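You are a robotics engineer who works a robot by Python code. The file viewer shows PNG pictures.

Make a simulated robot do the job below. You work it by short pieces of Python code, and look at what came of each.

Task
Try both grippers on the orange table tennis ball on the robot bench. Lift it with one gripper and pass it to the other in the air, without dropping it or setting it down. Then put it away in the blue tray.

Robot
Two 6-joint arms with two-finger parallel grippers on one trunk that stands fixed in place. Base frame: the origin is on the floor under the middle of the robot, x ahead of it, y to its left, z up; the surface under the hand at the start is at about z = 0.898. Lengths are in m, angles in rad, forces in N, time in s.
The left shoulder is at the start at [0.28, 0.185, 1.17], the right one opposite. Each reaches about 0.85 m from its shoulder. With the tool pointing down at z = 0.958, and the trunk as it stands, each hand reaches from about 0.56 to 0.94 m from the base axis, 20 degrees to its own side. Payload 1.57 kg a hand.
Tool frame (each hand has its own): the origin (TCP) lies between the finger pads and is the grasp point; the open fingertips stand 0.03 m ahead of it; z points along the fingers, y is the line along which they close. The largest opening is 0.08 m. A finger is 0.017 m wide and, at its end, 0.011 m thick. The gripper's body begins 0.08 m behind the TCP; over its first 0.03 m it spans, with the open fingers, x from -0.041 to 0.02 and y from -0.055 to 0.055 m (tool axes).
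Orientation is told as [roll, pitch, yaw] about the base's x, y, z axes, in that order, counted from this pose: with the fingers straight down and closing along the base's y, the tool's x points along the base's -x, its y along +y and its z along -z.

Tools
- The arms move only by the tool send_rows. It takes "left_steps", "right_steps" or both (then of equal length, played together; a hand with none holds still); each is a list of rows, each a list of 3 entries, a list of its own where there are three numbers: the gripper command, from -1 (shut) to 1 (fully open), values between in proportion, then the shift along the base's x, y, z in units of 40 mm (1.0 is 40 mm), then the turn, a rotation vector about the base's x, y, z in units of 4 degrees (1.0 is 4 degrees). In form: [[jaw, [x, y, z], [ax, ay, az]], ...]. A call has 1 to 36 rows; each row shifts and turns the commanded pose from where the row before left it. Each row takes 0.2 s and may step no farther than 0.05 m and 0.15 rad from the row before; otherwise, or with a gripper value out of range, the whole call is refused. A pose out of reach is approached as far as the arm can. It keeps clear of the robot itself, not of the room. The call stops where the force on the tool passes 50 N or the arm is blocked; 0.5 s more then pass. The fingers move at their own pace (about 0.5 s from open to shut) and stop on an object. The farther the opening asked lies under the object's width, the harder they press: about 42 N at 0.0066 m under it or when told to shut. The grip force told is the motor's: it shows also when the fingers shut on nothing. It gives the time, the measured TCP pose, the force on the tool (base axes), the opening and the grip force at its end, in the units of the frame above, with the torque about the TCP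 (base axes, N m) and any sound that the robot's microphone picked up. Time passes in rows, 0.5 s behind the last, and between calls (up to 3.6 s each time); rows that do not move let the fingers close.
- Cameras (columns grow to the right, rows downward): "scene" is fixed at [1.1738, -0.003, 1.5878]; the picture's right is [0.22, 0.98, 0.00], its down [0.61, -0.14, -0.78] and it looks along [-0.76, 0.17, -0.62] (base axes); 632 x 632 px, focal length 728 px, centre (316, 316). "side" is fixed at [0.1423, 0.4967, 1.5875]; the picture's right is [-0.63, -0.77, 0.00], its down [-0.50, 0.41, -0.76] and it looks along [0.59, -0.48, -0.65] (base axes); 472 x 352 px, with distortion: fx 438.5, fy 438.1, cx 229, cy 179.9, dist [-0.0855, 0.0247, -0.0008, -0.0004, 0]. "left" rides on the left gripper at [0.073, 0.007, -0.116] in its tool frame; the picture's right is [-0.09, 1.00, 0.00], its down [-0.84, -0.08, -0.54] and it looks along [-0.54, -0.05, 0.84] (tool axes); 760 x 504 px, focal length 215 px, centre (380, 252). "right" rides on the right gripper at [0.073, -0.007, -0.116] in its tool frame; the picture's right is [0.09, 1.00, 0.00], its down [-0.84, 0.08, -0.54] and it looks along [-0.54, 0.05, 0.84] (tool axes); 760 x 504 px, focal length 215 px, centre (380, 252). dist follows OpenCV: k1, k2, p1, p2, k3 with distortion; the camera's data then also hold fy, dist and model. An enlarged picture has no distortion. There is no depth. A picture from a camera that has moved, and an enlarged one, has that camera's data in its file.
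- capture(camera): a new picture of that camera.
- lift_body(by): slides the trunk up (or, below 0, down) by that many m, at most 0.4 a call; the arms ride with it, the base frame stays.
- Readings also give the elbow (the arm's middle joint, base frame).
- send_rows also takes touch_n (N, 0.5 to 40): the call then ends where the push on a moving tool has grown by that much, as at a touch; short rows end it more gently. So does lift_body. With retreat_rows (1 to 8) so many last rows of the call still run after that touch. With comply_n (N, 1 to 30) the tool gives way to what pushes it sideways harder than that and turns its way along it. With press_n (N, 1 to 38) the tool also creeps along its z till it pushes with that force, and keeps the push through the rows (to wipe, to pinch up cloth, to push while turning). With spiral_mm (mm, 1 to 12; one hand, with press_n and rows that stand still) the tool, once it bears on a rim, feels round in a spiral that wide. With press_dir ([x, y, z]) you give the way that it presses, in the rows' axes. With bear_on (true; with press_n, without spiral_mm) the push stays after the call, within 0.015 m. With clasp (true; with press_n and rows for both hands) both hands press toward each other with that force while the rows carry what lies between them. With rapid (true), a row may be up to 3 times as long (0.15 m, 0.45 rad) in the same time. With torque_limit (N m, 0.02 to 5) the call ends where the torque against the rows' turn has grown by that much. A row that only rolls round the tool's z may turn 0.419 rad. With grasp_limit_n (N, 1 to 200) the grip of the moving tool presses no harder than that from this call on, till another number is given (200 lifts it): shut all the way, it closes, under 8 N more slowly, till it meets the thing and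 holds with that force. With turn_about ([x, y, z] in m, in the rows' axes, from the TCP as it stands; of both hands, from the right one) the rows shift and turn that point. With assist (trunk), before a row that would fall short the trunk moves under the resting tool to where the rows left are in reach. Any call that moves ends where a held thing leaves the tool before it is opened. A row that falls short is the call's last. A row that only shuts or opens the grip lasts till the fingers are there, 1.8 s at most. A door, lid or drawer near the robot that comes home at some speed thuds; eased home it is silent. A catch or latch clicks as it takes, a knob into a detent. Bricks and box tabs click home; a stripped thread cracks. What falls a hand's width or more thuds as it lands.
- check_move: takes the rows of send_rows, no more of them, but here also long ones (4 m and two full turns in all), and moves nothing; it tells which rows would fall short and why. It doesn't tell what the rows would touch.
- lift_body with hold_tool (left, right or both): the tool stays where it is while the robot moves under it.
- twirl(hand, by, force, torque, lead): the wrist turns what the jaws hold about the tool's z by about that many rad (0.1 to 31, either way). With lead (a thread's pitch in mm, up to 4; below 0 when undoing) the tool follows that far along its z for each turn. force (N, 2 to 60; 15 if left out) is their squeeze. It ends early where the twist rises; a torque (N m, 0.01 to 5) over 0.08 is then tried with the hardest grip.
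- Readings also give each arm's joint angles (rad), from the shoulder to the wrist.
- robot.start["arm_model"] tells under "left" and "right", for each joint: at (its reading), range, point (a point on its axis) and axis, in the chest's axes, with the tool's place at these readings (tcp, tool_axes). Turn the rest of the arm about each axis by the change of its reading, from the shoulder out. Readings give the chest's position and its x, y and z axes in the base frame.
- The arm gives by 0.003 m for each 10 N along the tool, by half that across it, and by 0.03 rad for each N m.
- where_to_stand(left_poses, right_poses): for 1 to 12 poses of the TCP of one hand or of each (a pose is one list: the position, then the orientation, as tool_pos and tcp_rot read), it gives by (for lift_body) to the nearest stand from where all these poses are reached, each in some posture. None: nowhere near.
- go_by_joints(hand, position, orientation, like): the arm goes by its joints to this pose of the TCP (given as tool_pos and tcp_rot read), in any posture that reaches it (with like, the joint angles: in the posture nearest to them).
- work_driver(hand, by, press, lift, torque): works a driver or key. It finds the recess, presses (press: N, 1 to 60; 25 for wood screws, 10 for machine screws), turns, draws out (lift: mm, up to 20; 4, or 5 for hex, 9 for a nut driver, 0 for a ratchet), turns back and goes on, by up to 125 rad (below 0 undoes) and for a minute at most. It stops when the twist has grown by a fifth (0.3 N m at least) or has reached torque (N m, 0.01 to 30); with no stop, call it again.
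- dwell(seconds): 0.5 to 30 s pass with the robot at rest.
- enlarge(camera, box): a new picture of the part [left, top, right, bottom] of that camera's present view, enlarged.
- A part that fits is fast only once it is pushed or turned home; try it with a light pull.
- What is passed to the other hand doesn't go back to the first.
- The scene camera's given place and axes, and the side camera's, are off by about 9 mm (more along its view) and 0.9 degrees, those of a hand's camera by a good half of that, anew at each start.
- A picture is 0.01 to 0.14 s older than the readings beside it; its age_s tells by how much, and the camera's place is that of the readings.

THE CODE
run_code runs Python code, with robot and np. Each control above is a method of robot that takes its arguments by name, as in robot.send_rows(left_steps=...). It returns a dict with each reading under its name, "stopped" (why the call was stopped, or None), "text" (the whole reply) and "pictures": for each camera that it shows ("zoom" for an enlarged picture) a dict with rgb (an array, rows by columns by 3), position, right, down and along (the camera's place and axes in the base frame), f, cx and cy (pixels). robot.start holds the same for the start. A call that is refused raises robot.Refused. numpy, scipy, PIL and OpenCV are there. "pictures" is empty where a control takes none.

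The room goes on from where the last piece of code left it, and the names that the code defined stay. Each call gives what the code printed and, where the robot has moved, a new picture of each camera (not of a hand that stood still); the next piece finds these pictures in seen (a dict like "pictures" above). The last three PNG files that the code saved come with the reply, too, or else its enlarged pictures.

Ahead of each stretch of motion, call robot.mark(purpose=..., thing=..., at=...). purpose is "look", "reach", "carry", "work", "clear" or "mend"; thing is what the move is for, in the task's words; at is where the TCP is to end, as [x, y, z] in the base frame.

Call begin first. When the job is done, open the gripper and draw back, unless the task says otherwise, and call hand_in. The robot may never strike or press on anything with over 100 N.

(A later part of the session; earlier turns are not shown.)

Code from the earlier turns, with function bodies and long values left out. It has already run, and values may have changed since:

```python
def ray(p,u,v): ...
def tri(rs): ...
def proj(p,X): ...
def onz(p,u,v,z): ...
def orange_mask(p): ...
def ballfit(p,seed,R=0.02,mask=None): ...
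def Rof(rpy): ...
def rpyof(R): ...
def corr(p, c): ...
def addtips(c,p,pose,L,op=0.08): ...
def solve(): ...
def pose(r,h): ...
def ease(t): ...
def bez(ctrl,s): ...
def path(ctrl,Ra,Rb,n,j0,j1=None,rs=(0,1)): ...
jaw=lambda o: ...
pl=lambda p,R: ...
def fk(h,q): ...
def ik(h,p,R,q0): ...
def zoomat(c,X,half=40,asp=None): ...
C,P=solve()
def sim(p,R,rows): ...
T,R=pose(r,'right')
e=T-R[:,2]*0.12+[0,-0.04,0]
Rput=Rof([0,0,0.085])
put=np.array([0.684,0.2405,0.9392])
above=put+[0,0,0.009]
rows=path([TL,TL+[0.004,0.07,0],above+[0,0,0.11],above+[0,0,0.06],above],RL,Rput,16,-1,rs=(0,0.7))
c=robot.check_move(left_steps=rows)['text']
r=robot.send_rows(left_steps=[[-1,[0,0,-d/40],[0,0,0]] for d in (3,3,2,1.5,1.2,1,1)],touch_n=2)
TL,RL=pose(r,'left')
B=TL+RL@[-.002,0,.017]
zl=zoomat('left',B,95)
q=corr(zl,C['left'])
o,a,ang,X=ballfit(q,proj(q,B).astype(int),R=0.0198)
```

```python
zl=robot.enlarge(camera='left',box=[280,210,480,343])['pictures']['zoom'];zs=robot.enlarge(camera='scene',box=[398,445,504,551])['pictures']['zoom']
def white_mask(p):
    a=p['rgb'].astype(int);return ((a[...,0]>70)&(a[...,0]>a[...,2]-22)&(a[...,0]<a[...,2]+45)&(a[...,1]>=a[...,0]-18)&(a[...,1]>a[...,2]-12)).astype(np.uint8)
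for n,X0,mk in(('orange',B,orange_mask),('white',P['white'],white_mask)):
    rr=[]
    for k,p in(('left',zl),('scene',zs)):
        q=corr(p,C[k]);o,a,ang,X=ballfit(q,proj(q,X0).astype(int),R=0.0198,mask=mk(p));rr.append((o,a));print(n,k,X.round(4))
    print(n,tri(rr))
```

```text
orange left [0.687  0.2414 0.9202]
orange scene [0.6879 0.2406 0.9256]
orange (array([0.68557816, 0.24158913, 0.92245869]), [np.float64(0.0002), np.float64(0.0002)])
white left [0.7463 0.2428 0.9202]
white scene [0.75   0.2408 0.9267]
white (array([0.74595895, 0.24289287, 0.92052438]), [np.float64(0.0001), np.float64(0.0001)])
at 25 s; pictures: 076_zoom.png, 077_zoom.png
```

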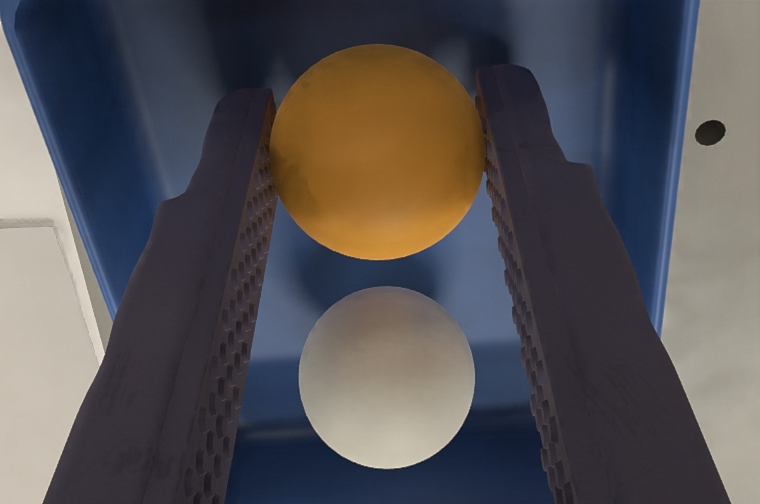

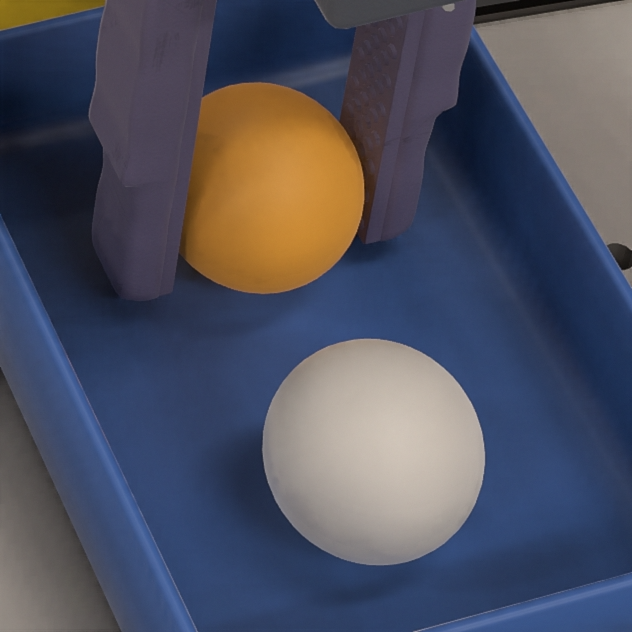

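```python
robot.mark(purpose='carry',thing='orange table tennis ball',at=(TL-[0,0,.002]).tolist())
r=robot.send_rows(left_steps=[[-1,[0,0,-1/40],[0,0,0]]]*2,touch_n=1.5)
print(r['stopped'],r['left_tool_pos'],r['left_ft_force'],r['left_opening'])
TL,RL=pose(r,'left');e=TL+[0,0,0.15]
robot.mark(purpose='clear',thing='orange table tennis ball',at=e.tolist())
up=path([TL,e],RL,RL,10,jaw(.055))
for row in up[5:]: row[0]=1
r=robot.send_rows(left_steps=[[jaw(.055),[0,0,0],[0,0,0]]]+up)
print(r['text'])
zs=zoomat('scene',[.72,.243,.92],90);zd=zoomat('side',[.72,.243,.92],60)
```

```text
None [0.686, 0.2416, 0.9375] [0.4, -0.1, 1.9] 0.0393
max step 0.022199999999999998 0.0
time_s: 28.3
left_tool_pos: [0.6877, 0.2395, 1.086]
left_tcp_rot: [-0.006, -0.002, 0.089]
left_ft_force: [0.0, -0.2, -0.5]
left_ft_torque: [0.01, 0.01, 0.0]
left_opening: 0.0799
left_grip_force: 0.1
left_joint angles: [0.136, 0.387, 0.0, 1.836, 0.003, 0.916, -0.049]
left_elbow: [0.4332, 0.2038, 1.4619]
right_tool_pos: [0.6755, -0.0276, 1.1606]
right_tcp_rot: [0.001, -0.787, 1.567]
right_ft_force: [-0.2, 0.2, -0.1]
right_ft_torque: [-0.01, 0.01, 0.02]
right_opening: 0.08
right_grip_force: 0.1
right_joint angles: [0.005, 0.333, 0.0, 1.89, 0.897, 1.129, -2.066]
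right_elbow: [0.4212, -0.1872, 1.4686]
left joints allow a turn about the tool's z of: [2.967, -2.967]
trunk travel left (down, up): [-0.765, 0.225]
chest position: [0.2801, -0.0013, 1.17]
chest axes: [[1.0, 0.0, -0.0001], [0.0, 1.0, 0.0], [0.0001, 0.0, 1.0]]
at 28 s; pictures: scene, left, side, 081_zoom.png, 083_zoom.png
```

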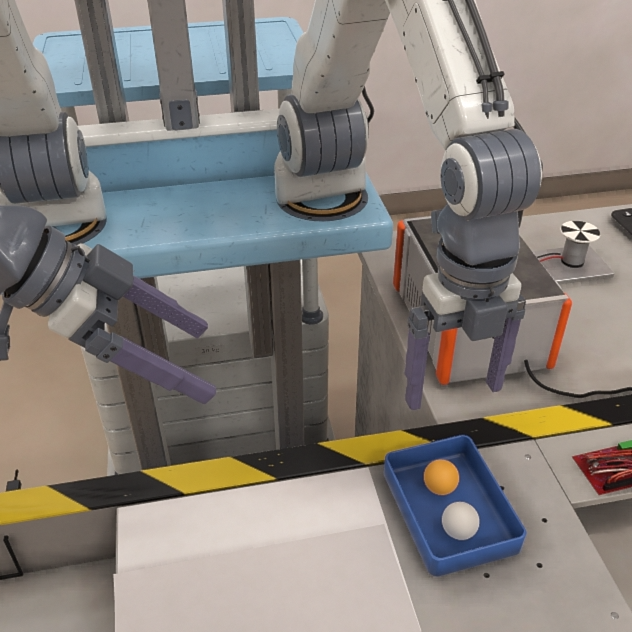

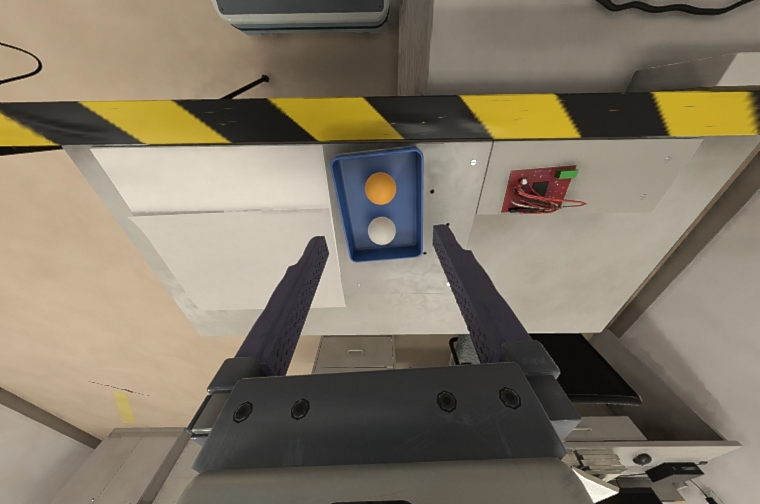

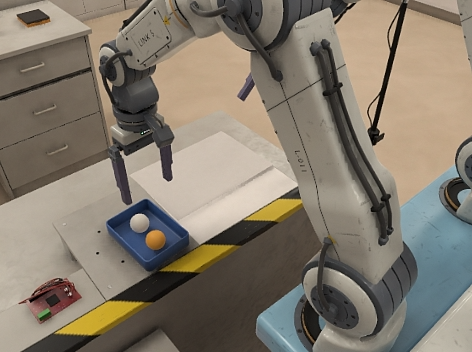

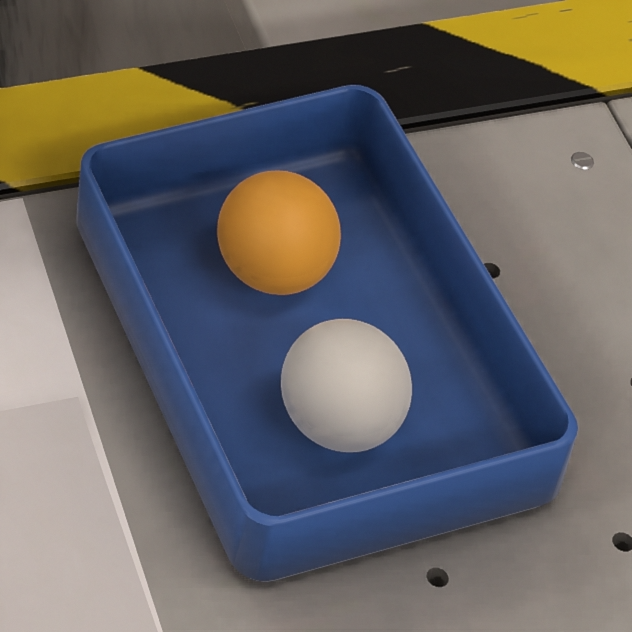

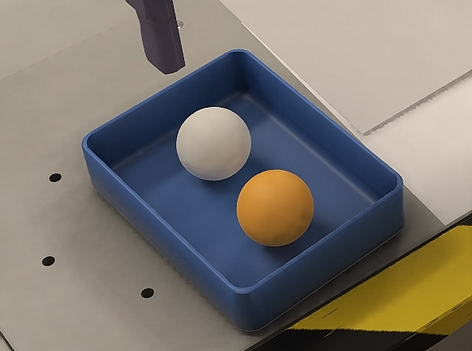

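Request:
hand_in()

```text
Handed in.
```

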